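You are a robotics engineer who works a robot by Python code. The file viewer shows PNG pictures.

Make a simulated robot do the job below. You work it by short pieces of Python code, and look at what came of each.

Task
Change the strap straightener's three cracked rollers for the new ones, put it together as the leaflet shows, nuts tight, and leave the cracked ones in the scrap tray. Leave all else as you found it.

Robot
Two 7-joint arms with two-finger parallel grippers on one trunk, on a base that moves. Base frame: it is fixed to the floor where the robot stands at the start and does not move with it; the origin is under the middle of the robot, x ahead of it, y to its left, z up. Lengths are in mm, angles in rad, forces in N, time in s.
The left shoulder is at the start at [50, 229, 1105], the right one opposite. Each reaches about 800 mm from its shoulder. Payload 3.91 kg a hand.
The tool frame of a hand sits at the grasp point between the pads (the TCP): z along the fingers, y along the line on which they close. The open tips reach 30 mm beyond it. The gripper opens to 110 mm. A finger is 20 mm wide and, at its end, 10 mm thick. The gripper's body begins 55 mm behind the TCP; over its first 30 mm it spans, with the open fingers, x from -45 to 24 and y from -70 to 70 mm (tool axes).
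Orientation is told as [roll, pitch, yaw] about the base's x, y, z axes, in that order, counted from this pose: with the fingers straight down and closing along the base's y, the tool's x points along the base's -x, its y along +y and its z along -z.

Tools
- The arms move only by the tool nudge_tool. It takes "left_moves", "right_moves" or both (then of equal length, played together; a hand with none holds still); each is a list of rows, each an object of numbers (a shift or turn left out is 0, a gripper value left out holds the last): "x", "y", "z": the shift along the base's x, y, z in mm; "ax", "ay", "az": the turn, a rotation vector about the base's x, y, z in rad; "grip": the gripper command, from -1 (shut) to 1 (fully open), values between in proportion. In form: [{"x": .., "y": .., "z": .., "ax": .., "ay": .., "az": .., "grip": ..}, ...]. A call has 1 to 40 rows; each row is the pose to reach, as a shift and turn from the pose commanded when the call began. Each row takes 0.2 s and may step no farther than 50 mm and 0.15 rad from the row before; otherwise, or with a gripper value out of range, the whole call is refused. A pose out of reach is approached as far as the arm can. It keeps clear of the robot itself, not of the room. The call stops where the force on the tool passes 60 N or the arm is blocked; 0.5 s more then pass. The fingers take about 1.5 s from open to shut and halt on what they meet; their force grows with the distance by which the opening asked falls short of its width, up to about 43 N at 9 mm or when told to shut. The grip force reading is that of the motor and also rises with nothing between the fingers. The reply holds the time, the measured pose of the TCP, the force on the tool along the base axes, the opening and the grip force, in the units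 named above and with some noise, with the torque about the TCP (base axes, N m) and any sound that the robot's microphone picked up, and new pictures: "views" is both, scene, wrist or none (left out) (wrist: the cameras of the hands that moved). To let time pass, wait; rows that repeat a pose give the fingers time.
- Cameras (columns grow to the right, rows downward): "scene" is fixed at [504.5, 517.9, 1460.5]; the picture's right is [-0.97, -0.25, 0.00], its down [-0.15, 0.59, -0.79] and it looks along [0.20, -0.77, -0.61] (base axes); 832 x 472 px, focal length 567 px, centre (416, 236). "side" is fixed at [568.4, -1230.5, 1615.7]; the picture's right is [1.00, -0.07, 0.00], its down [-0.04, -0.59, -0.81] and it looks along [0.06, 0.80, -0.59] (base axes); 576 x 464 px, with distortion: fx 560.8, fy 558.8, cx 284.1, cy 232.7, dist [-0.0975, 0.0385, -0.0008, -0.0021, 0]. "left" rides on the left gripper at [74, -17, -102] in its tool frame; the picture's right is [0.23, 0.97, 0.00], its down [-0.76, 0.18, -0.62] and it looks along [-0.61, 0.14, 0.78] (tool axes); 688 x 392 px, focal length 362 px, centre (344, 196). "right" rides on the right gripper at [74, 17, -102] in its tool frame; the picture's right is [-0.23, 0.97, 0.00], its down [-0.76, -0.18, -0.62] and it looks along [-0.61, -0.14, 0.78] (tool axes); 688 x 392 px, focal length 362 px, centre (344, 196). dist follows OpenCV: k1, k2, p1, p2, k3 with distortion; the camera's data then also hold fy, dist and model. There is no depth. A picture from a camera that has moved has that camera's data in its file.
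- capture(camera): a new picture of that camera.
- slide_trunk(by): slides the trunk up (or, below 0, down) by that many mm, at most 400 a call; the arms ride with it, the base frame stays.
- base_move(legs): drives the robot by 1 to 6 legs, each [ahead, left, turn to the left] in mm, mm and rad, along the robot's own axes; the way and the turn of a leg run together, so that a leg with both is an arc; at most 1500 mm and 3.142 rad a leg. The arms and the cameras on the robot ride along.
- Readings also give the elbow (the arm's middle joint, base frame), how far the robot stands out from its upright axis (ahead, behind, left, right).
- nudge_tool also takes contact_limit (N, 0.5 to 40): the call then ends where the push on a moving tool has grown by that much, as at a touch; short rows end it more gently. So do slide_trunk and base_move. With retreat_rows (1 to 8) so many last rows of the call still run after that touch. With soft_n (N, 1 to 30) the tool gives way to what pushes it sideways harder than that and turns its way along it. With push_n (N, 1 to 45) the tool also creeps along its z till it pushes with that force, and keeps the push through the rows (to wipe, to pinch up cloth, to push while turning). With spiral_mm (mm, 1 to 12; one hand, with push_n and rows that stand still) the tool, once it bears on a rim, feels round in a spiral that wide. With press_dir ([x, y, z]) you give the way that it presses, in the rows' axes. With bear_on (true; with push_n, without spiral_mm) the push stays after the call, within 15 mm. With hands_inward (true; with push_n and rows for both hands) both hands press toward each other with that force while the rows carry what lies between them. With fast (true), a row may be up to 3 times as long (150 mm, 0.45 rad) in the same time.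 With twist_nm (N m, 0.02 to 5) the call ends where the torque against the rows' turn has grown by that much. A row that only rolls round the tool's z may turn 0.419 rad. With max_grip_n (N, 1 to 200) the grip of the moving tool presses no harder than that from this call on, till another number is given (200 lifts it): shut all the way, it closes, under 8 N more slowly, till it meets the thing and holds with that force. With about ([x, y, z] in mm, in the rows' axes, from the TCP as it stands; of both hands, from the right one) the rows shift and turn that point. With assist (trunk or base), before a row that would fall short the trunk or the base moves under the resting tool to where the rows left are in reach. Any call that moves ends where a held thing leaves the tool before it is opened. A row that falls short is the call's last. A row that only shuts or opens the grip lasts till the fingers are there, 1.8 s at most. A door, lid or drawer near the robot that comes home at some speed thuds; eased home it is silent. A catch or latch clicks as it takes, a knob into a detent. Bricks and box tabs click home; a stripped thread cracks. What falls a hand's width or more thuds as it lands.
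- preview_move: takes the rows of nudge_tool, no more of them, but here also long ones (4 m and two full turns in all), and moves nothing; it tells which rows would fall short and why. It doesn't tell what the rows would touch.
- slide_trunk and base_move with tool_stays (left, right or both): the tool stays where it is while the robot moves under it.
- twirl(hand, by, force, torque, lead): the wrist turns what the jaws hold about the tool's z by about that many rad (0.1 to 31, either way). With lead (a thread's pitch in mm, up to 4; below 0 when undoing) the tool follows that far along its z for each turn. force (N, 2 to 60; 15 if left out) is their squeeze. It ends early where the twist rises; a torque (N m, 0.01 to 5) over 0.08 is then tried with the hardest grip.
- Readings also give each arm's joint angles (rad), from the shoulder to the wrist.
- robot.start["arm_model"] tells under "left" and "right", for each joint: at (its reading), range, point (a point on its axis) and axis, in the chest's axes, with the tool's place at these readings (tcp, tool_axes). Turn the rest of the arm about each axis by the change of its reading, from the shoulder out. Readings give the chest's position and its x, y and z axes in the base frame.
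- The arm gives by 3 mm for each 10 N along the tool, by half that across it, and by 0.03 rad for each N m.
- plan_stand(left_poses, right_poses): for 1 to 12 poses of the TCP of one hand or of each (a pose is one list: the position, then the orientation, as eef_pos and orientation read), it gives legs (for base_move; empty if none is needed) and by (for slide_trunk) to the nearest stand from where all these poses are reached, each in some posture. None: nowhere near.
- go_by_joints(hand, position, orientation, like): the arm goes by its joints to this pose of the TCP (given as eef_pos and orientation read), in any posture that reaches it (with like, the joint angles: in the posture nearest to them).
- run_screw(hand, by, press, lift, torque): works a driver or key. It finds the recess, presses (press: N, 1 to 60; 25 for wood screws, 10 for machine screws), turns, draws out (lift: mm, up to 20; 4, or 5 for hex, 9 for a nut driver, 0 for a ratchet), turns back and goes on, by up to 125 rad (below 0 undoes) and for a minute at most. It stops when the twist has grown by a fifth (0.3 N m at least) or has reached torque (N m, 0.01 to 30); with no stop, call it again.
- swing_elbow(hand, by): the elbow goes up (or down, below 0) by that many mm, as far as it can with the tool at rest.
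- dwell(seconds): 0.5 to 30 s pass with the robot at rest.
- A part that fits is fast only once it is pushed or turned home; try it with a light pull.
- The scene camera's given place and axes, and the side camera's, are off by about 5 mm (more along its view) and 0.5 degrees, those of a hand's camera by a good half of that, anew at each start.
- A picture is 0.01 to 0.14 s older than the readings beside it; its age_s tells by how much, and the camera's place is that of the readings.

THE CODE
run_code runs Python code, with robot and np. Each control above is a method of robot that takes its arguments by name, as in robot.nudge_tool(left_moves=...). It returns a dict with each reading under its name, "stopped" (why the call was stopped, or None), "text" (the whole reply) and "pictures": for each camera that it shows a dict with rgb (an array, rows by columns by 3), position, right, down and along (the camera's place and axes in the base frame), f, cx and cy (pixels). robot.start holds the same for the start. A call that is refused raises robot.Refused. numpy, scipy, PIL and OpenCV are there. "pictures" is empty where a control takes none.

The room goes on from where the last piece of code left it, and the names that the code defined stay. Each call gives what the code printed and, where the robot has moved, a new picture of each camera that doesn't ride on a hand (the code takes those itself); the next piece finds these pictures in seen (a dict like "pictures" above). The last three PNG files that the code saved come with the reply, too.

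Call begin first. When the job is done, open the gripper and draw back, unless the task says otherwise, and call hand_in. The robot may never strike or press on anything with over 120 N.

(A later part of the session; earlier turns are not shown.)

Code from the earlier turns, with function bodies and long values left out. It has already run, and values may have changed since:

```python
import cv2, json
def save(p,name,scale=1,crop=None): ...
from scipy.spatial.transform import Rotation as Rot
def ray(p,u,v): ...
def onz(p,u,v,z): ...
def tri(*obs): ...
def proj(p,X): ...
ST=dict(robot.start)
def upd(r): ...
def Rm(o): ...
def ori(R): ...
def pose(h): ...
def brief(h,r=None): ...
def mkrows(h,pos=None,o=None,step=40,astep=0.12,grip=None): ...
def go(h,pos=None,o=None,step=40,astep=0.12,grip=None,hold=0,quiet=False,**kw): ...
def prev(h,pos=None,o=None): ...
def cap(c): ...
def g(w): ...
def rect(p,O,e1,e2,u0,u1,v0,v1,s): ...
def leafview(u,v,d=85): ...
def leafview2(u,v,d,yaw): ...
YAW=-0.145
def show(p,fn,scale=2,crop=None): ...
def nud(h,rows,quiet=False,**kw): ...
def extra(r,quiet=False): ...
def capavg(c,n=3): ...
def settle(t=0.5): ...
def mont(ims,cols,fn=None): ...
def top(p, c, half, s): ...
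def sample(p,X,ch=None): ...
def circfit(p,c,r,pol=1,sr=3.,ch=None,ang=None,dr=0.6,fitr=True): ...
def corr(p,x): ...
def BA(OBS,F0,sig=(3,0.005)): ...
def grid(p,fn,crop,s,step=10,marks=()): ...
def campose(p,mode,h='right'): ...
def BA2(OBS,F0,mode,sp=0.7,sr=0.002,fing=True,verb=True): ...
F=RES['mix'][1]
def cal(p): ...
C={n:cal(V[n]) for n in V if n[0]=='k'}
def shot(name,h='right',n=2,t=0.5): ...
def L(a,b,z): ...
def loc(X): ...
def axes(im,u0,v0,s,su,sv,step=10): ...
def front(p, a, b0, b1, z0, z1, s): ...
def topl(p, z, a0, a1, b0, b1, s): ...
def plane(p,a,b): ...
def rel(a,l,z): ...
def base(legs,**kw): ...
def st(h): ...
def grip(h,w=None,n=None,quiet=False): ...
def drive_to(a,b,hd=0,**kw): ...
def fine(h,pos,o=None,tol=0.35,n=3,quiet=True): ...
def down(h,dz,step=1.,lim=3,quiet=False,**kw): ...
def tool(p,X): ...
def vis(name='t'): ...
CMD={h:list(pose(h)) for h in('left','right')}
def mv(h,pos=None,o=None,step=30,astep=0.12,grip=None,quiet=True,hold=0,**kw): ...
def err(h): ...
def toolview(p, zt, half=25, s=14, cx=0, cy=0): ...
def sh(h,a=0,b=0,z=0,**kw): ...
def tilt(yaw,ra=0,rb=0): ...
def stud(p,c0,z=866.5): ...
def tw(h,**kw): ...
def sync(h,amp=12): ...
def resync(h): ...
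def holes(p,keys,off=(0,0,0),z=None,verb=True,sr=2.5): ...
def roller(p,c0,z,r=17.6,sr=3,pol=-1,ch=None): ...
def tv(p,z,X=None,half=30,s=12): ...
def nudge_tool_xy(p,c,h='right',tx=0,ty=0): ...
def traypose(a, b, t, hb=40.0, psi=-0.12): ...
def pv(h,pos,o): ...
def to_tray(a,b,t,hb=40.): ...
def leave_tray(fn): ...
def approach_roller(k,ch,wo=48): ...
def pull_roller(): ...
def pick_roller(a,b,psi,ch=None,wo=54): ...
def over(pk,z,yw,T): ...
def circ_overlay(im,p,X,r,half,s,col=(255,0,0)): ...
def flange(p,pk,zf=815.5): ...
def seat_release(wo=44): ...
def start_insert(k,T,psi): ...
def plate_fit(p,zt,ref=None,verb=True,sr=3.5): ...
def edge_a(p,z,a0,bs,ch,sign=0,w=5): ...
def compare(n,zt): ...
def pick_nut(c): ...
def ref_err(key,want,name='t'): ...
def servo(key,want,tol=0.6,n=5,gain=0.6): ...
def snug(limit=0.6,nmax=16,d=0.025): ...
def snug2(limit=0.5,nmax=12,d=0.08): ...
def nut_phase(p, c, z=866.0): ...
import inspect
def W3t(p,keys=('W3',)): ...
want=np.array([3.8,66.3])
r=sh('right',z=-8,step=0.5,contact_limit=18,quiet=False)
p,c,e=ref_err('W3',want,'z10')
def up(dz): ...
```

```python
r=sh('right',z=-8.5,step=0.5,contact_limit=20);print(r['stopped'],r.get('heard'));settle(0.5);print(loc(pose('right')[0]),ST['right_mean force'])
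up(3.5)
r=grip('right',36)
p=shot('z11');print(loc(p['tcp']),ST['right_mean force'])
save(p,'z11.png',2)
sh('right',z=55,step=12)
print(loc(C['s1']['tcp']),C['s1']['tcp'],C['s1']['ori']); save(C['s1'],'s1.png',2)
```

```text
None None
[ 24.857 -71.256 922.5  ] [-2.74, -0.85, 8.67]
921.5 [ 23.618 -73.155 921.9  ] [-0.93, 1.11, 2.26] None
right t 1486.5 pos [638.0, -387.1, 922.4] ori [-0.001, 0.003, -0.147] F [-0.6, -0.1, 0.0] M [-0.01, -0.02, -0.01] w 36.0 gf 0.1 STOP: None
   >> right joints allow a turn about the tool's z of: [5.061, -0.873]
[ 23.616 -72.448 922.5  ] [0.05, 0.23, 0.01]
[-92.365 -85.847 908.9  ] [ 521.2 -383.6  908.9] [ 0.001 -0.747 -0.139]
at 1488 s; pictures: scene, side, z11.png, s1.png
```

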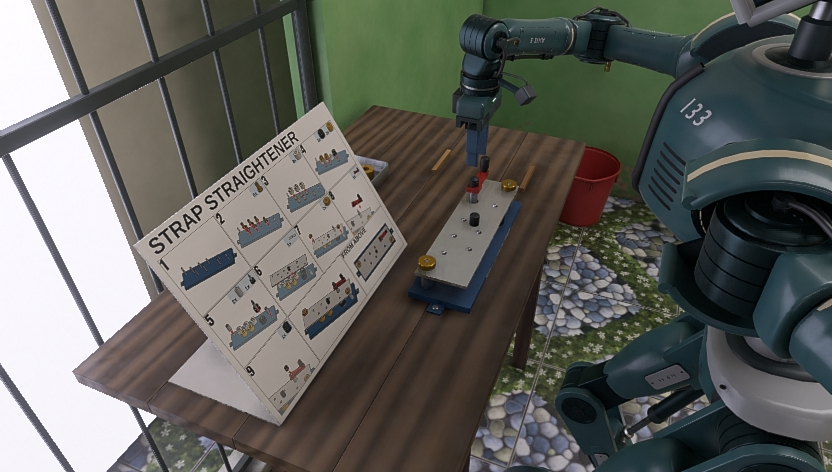

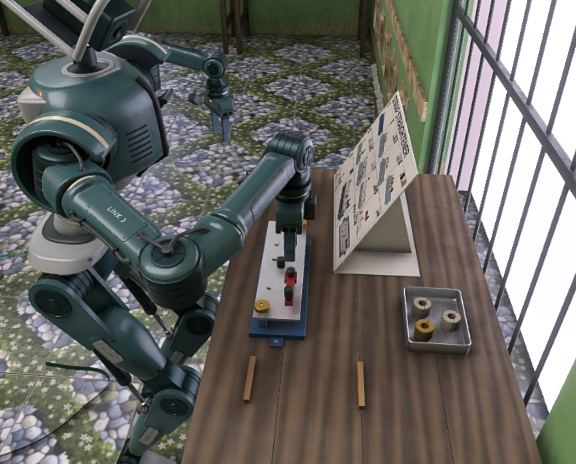

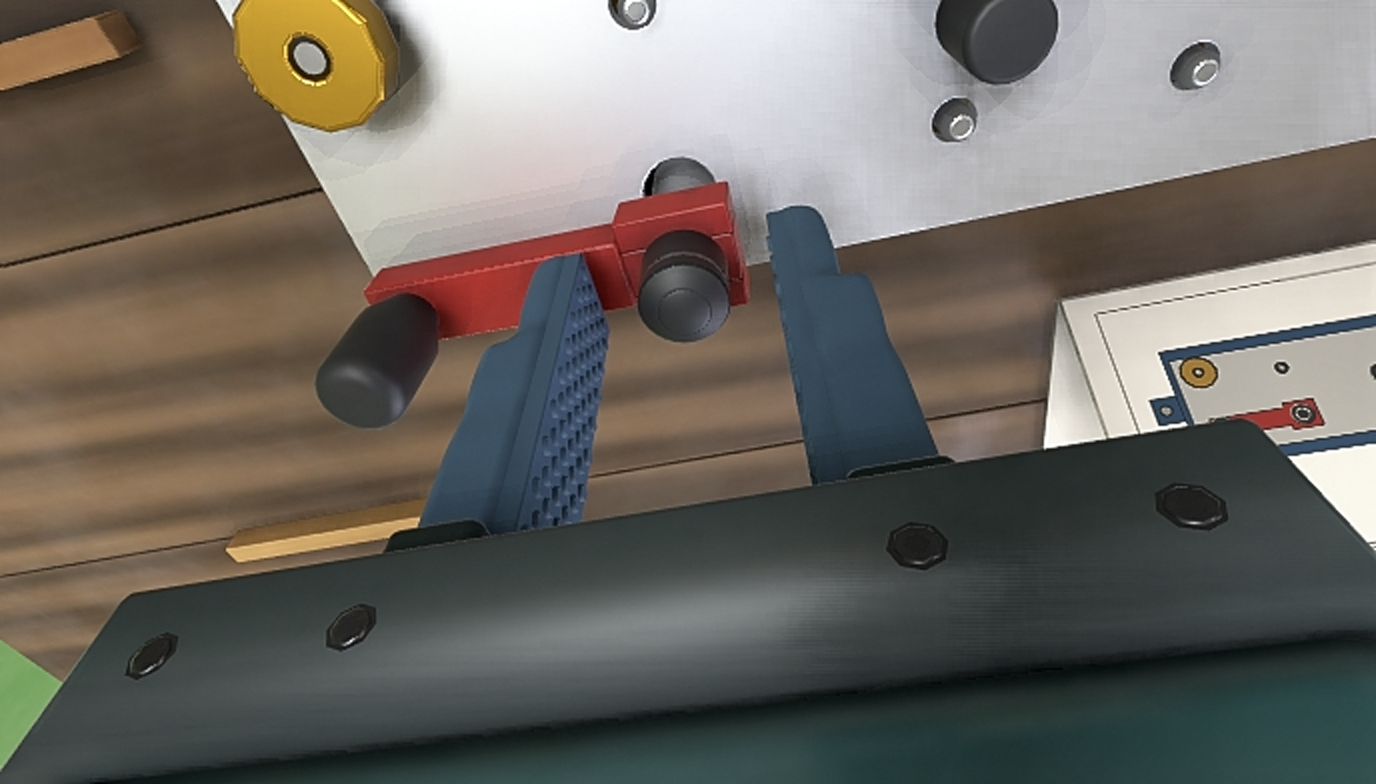

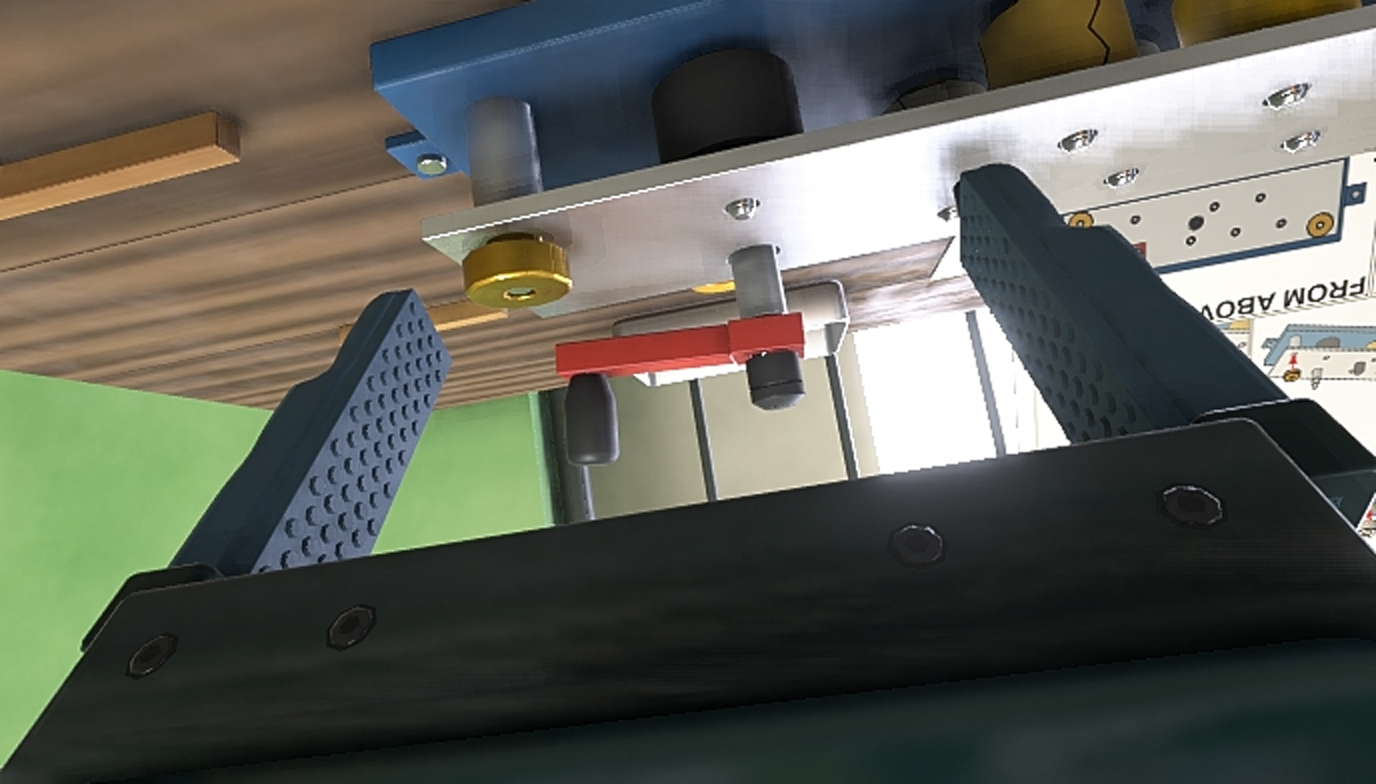

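```python
for k,v in C.items():
    if abs(v['ori'][1])>0.2 or abs(v['ori'][0])>0.2: print(k,v['hand'],v['tcp'],v['ori'])
def prev(h,poses):
    p,R=CMD[h];rows=[]
    for pos,o in poses:
        rv=Rot.from_matrix(Rm(o)@R.T).as_rotvec();d=np.array(pos)-p
        rows.append(dict(zip(['x','y','z','ax','ay','az'],map(float,np.r_[d,rv]))))
    r=robot.preview_move(**{h+'_moves':rows});print(r['text'][:900])
prev('right',[([520,-385,980],[0,0,YAW]),([520,-385,980],[0,-0.75,YAW]),([520,-385,910],[0,-0.75,YAW])])
```

```text
s1 right [ 521.2 -383.6  908.9] [ 0.001 -0.747 -0.139]
right hand would fall short: row 2, 3 (row 2: joint 4 at its end (1 is at the shoulder); short by 3.0 mm and 0.506 rad; the last pose is in reach with the trunk moved by 100.0 mm; with assist the robot looks for a place from which the rows are in reach)
at 1488 s; pictures: scene, side
```

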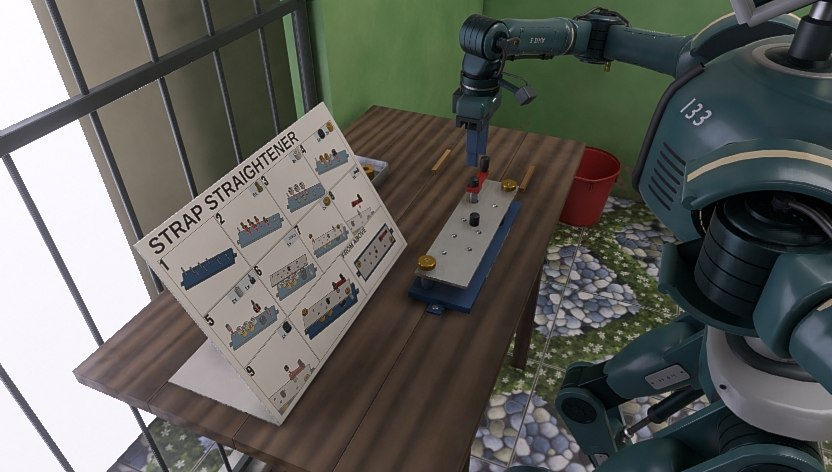

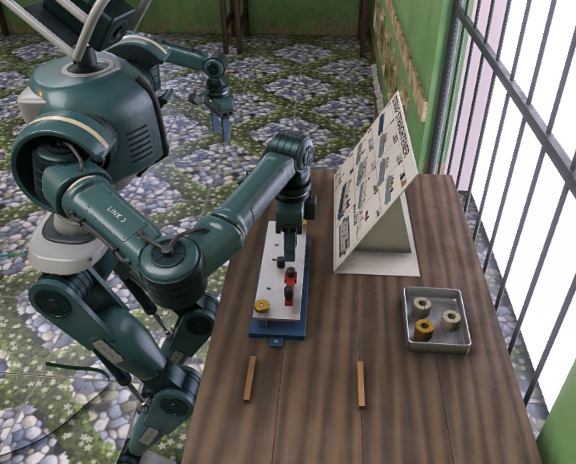

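```python
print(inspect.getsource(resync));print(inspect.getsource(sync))
r=robot.base_move(legs=[[-160,0,0]]);print(r['stopped'],r['robot x, y, heading'],r['right_eef_pos'],r['left_eef_pos'])
settle(0.5);sync('right');sync('left');print(CMD)
prev('right',[([520,-385,980],[0,0,YAW]),([520,-385,980],[0,-0.75,YAW]),([520,-385,910],[0,-0.75,YAW])])
```

```text
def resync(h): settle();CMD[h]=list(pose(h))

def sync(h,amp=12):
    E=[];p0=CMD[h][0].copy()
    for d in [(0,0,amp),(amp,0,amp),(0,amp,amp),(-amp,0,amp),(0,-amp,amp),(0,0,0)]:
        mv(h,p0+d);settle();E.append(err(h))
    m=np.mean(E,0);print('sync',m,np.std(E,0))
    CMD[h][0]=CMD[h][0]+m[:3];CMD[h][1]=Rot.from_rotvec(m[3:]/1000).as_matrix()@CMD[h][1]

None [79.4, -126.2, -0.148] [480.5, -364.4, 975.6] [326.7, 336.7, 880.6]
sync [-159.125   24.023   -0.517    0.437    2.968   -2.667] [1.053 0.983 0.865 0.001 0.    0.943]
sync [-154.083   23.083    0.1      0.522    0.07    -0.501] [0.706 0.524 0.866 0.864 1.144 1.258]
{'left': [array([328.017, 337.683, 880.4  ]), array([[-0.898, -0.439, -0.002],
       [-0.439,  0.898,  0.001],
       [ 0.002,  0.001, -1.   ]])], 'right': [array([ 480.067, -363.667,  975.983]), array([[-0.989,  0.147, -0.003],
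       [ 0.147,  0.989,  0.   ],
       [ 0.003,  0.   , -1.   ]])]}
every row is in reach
at 1505 s; pictures: scene, side
```

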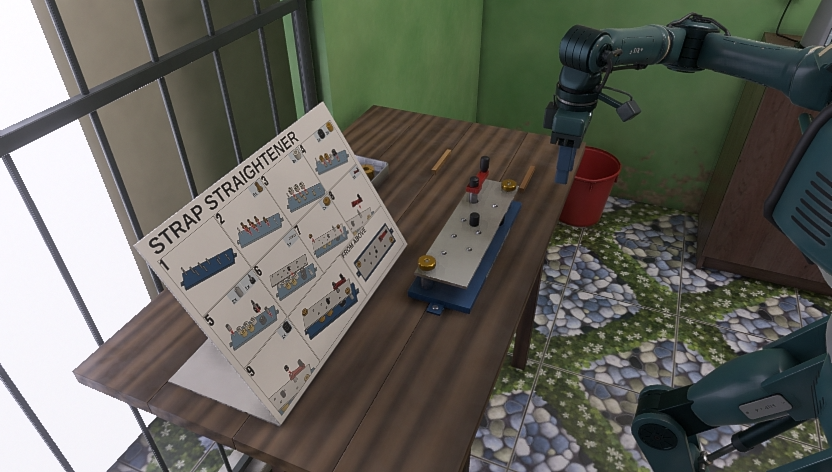

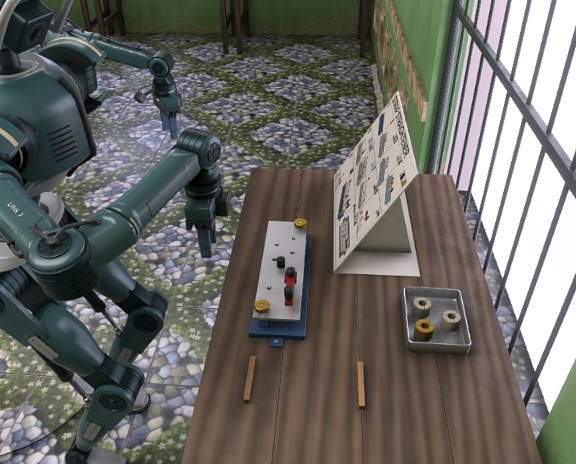

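```python
grip('right',110,quiet=True)
mv('right',[520,-385,980],[0,-0.75,YAW])
r=mv('right',[520,-385,910],step=15,contact_limit=6);print(r['stopped'])
p=shot('f1');print(p['tcp'],p['ori']);save(p,'f1.png',2)
mont([front(C['s1'],24,-30,-160,840,925,6),front(p,24,-30,-160,840,925,6),front(C['s1'],-28,-110,-175,810,875,8),front(p,-28,-110,-175,810,875,8)][:2],1,'m.png')
sh('right',b=140)
p=shot('f2');save(p,'f2.png',2)
```

```text
None
[ 521.6 -385.5  910.1] [ 0.006 -0.746 -0.149]
at 1514 s; pictures: scene, side, f1.png, m.png, f2.png
```

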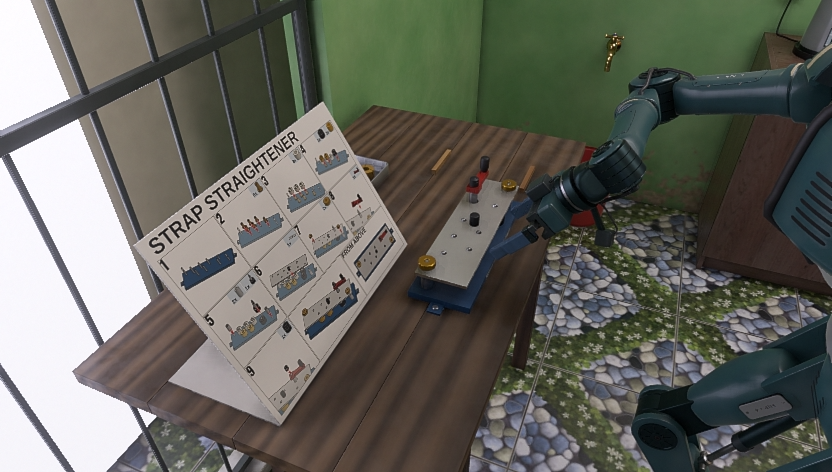

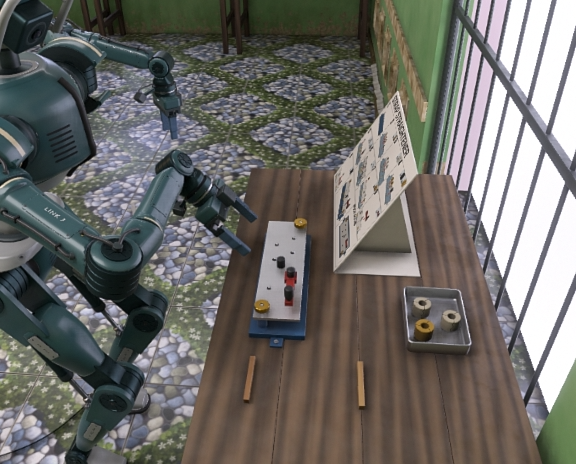

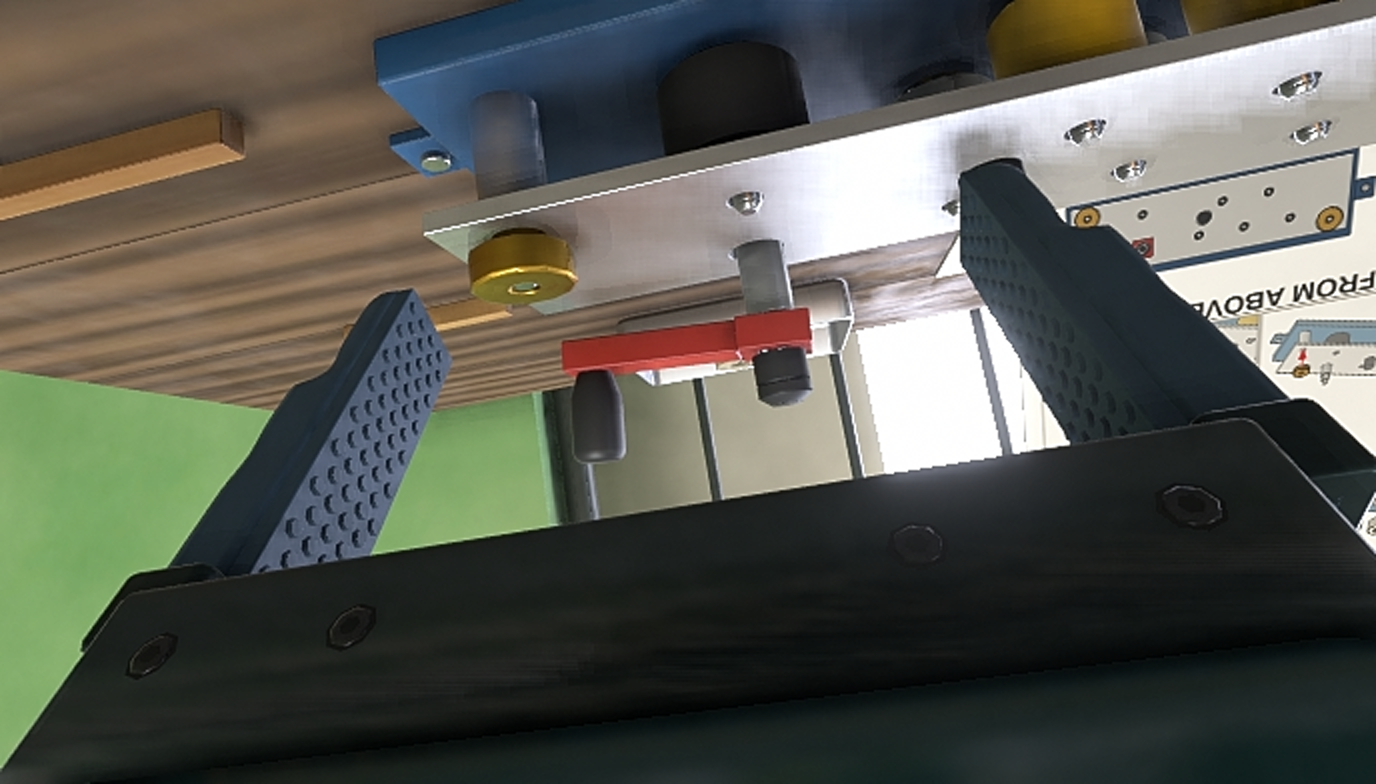

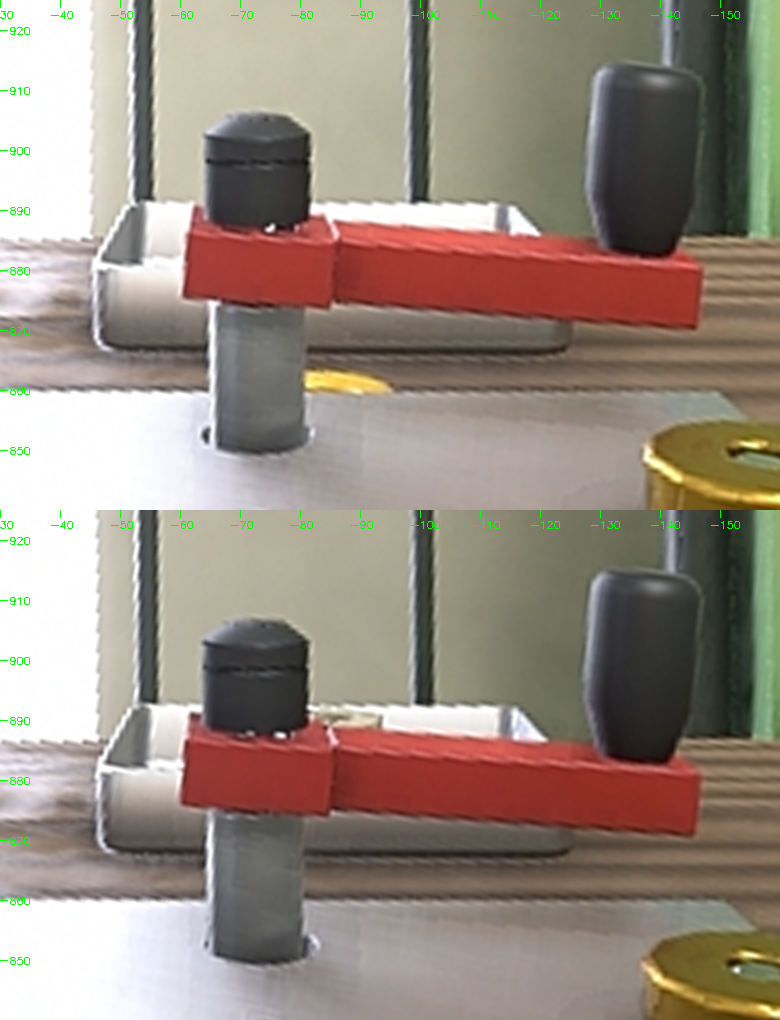

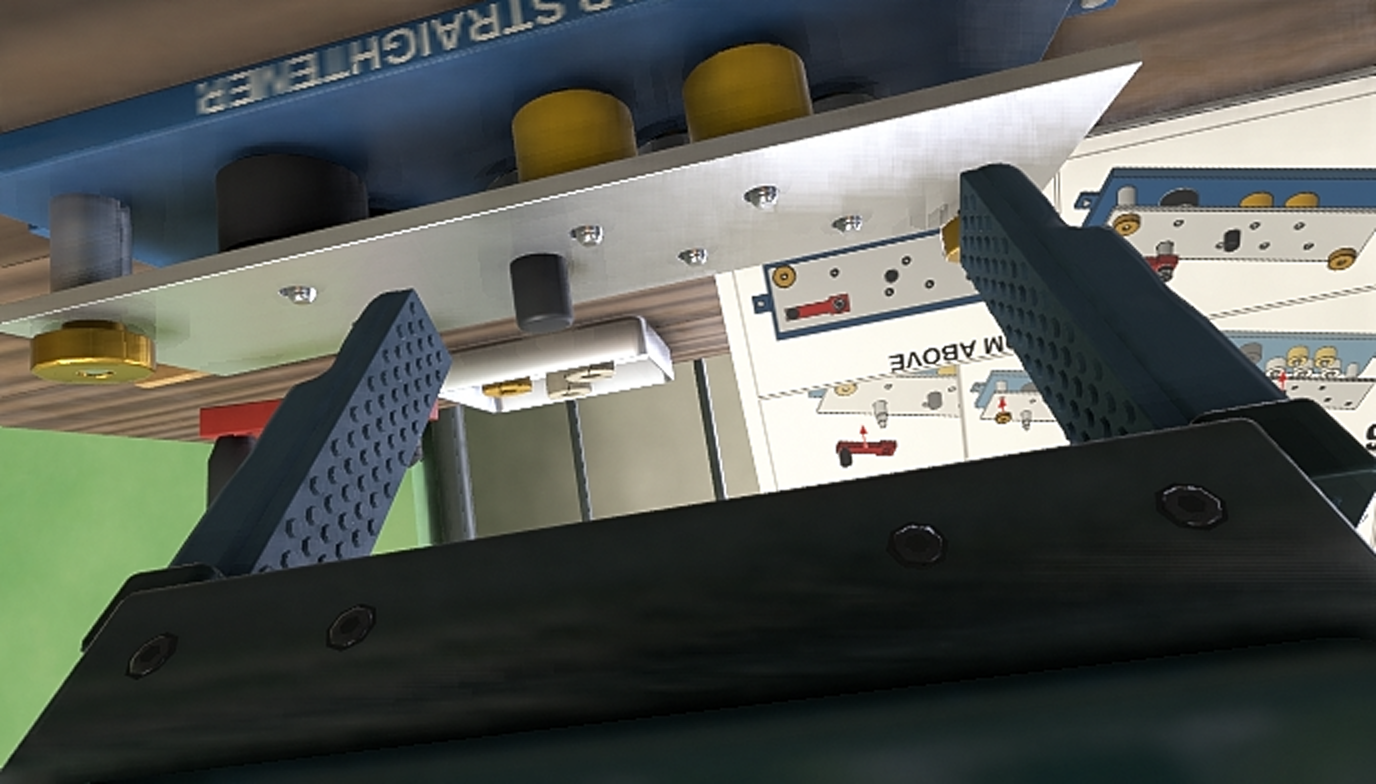

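```python
sh('right',b=75)
p=shot('f3');print(loc(p['tcp']))
aA,bA,_=loc(F['NA']);aB,bB,_=loc(F['NB']);print(aA,bA,aB,bB)
mont([front(p,aA,bA+35,bA-35,815,880,8),front(C['f1'],aB,bB+35,bB-35,815,880,8),front(C['s1'],aB,bB+35,bB-35,815,880,8)],3,'m.png')
save(p,'f3.png',2)
sh('right',z=70,a=-20)
mv('right',[430,-340,1000],[0,0,YAW])
settle(0.5)
s=robot.capture(camera='scene')['pictures']['scene']['rgb'];d=robot.capture(camera='side')['pictures']['side']['rgb']
s0=robot.start['pictures']['scene']['rgb'];d0=robot.start['pictures']['side']['rgb']
f=lambda im,c:cv2.resize(np.asarray(im)[c[1]:c[3],c[0]:c[2]],None,fx=2.5,fy=2.5,interpolation=cv2.INTER_CUBIC)
top=np.hstack([f(s0,(300,90,600,330)),f(s,(300,90,600,330))]);bot=np.hstack([f(d0,(210,180,510,420)),f(d,(210,180,510,420))])
from PIL import Image
Image.fromarray(np.vstack([top,bot]).astype(np.uint8)).save('cmp.png')
```

```text
[-91.867 127.362 912.6  ]
32.243324805771216 142.6901889140742 -27.807947485758373 -138.38334829513767
at 1519 s; pictures: scene, side, m.png, f3.png, cmp.png
```

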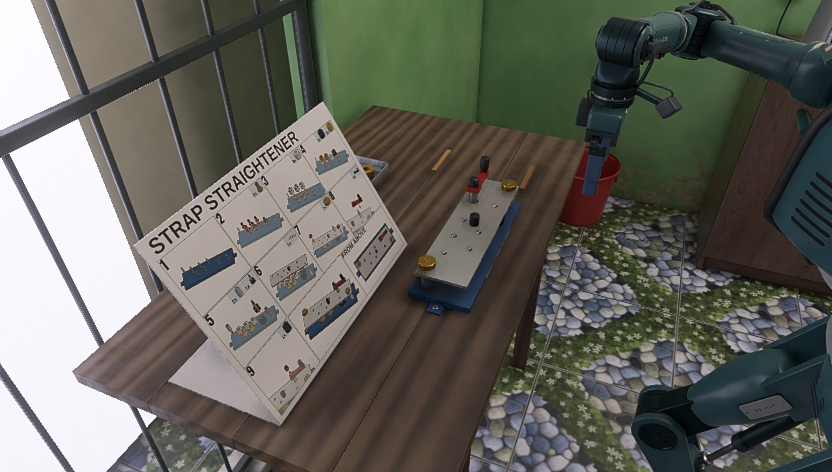

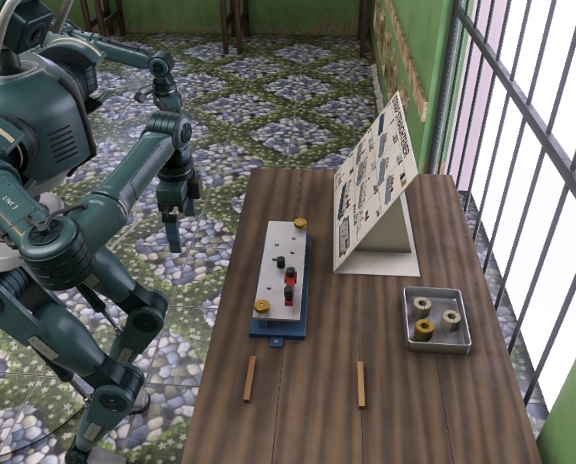

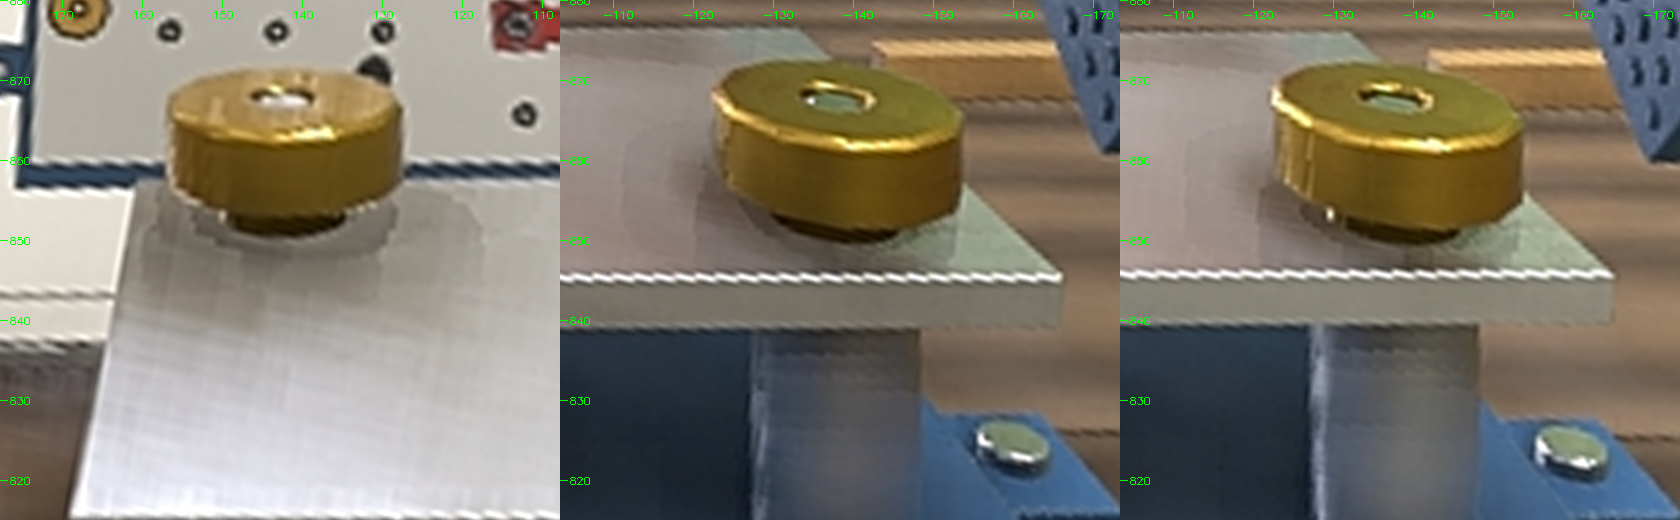

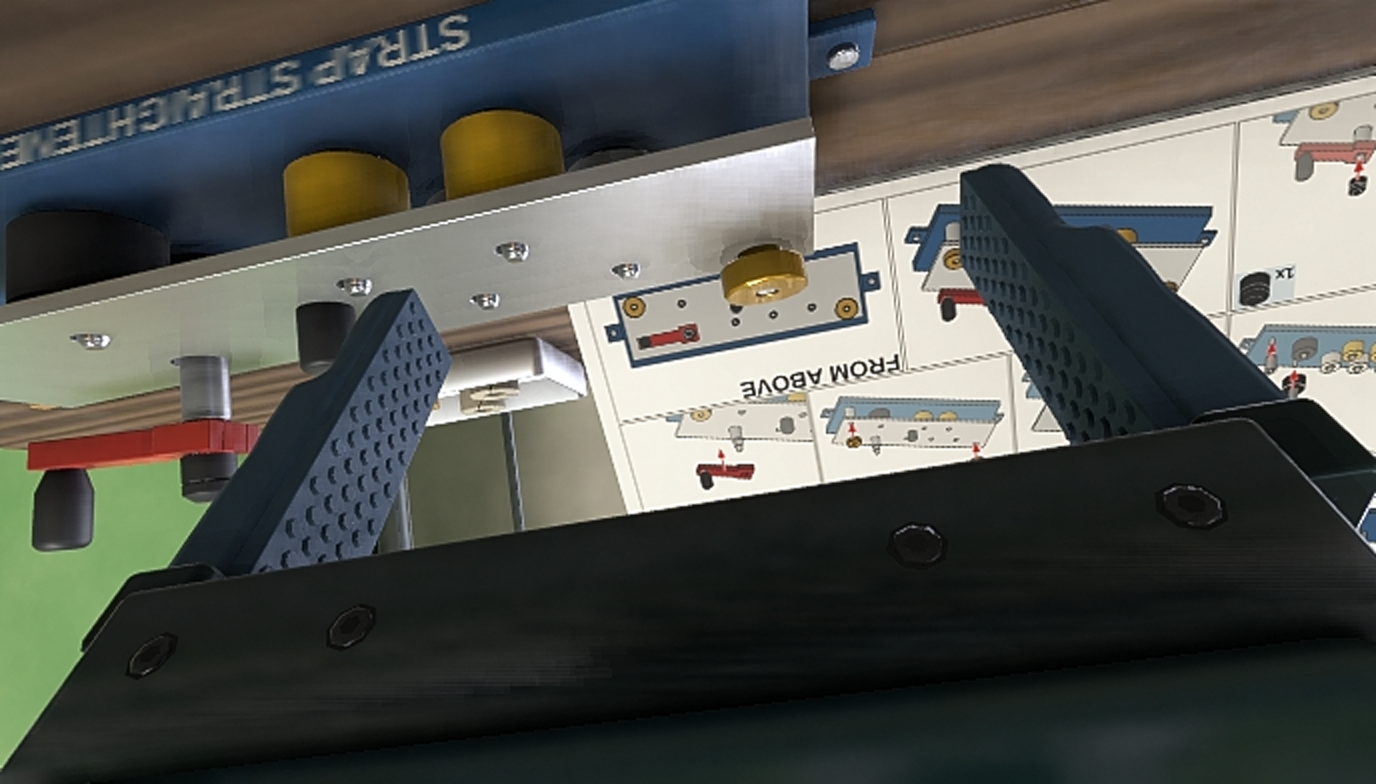

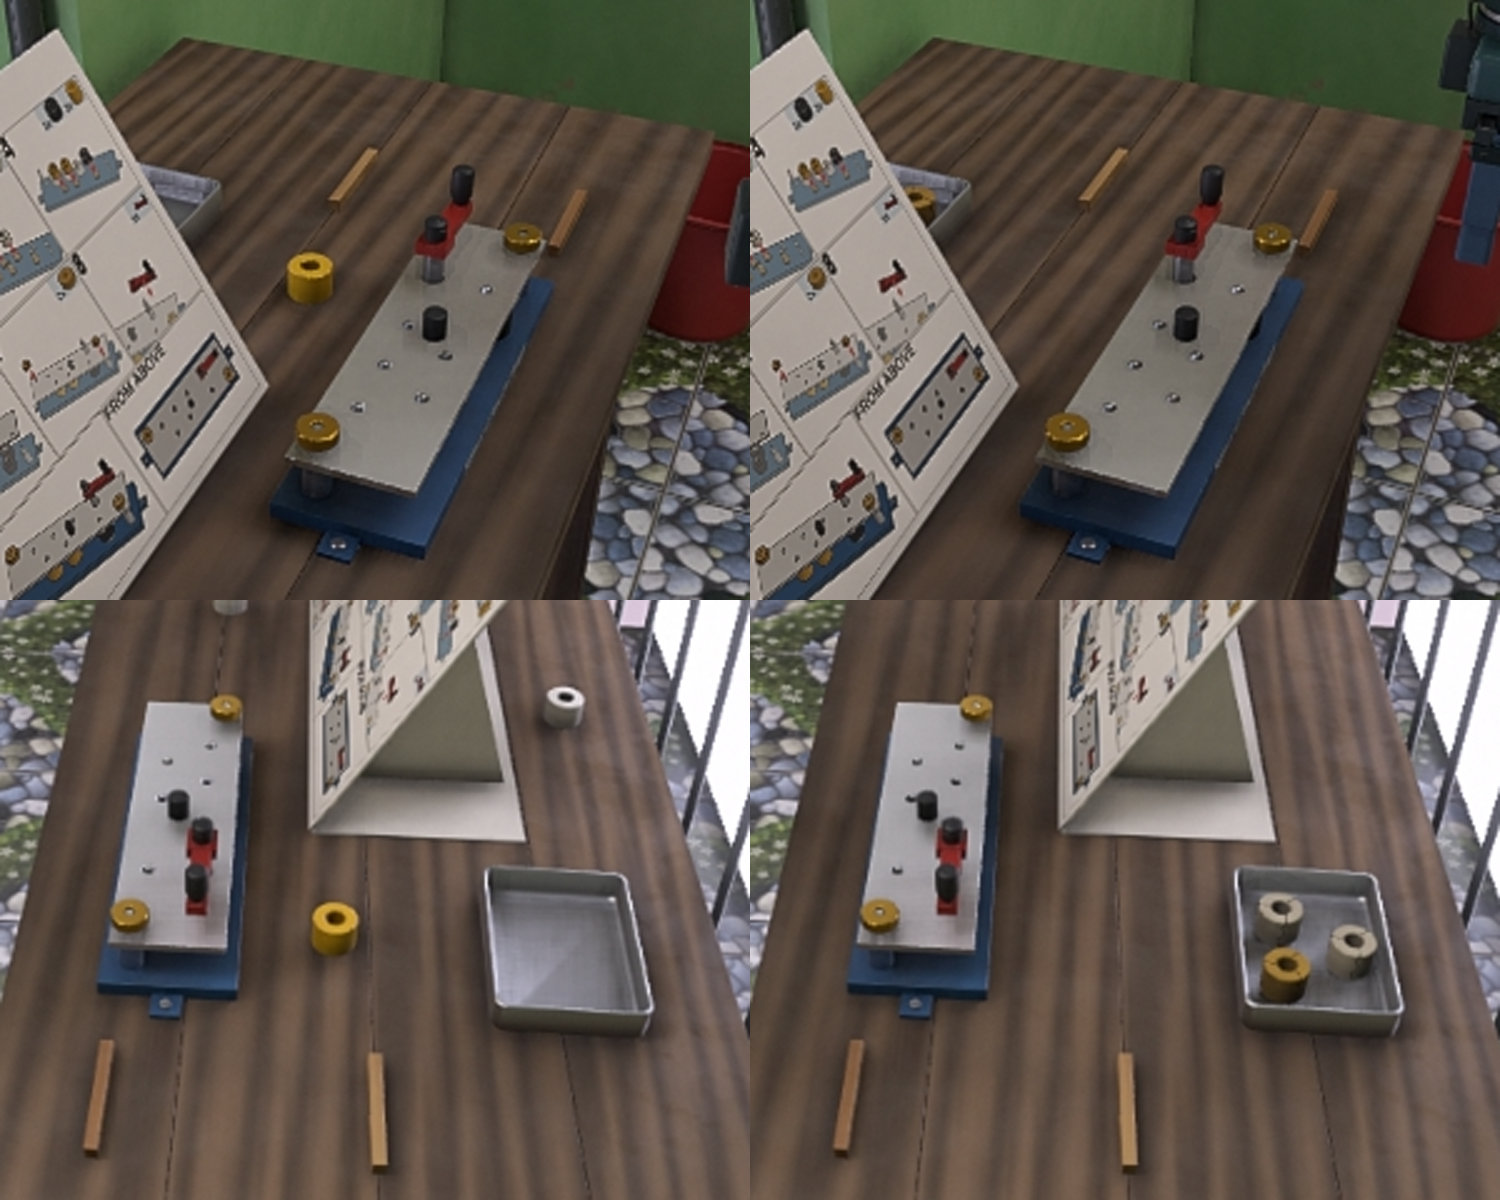

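```python
grip('left',110); settle(0.5); print(ST['left_gripper_width'],ST['right_gripper_width'],ST['left_eef_pos'],ST['right_eef_pos'])
```

```text
left t 1519.5 pos [327.2, 337.9, 879.4] ori [0.001, 0.001, 0.455] F [-0.3, 0.1, 0.9] M [0.01, 0.01, -0.01] w 110.0 gf 0.0 STOP: None
   >> left joints allow a turn about the tool's z of: [3.665, -2.269]
110.0 110.2 [327.2, 337.9, 879.4] [431.1, -338.0, 1000.5]
at 1520 s; pictures: scene, side
```

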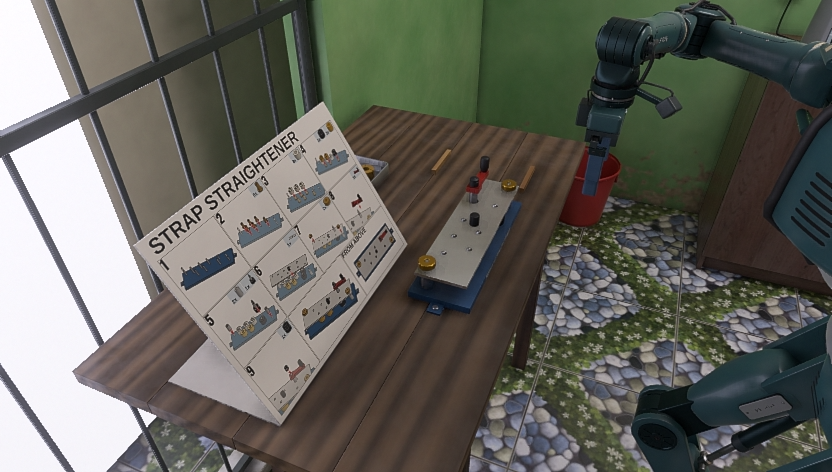

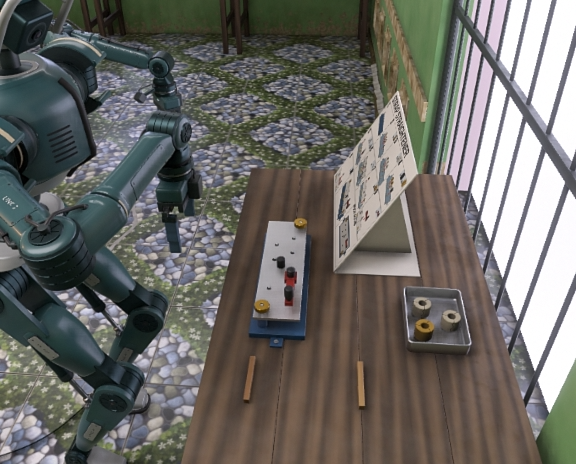

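Request:
hand_in()

```text
Handed in.
```

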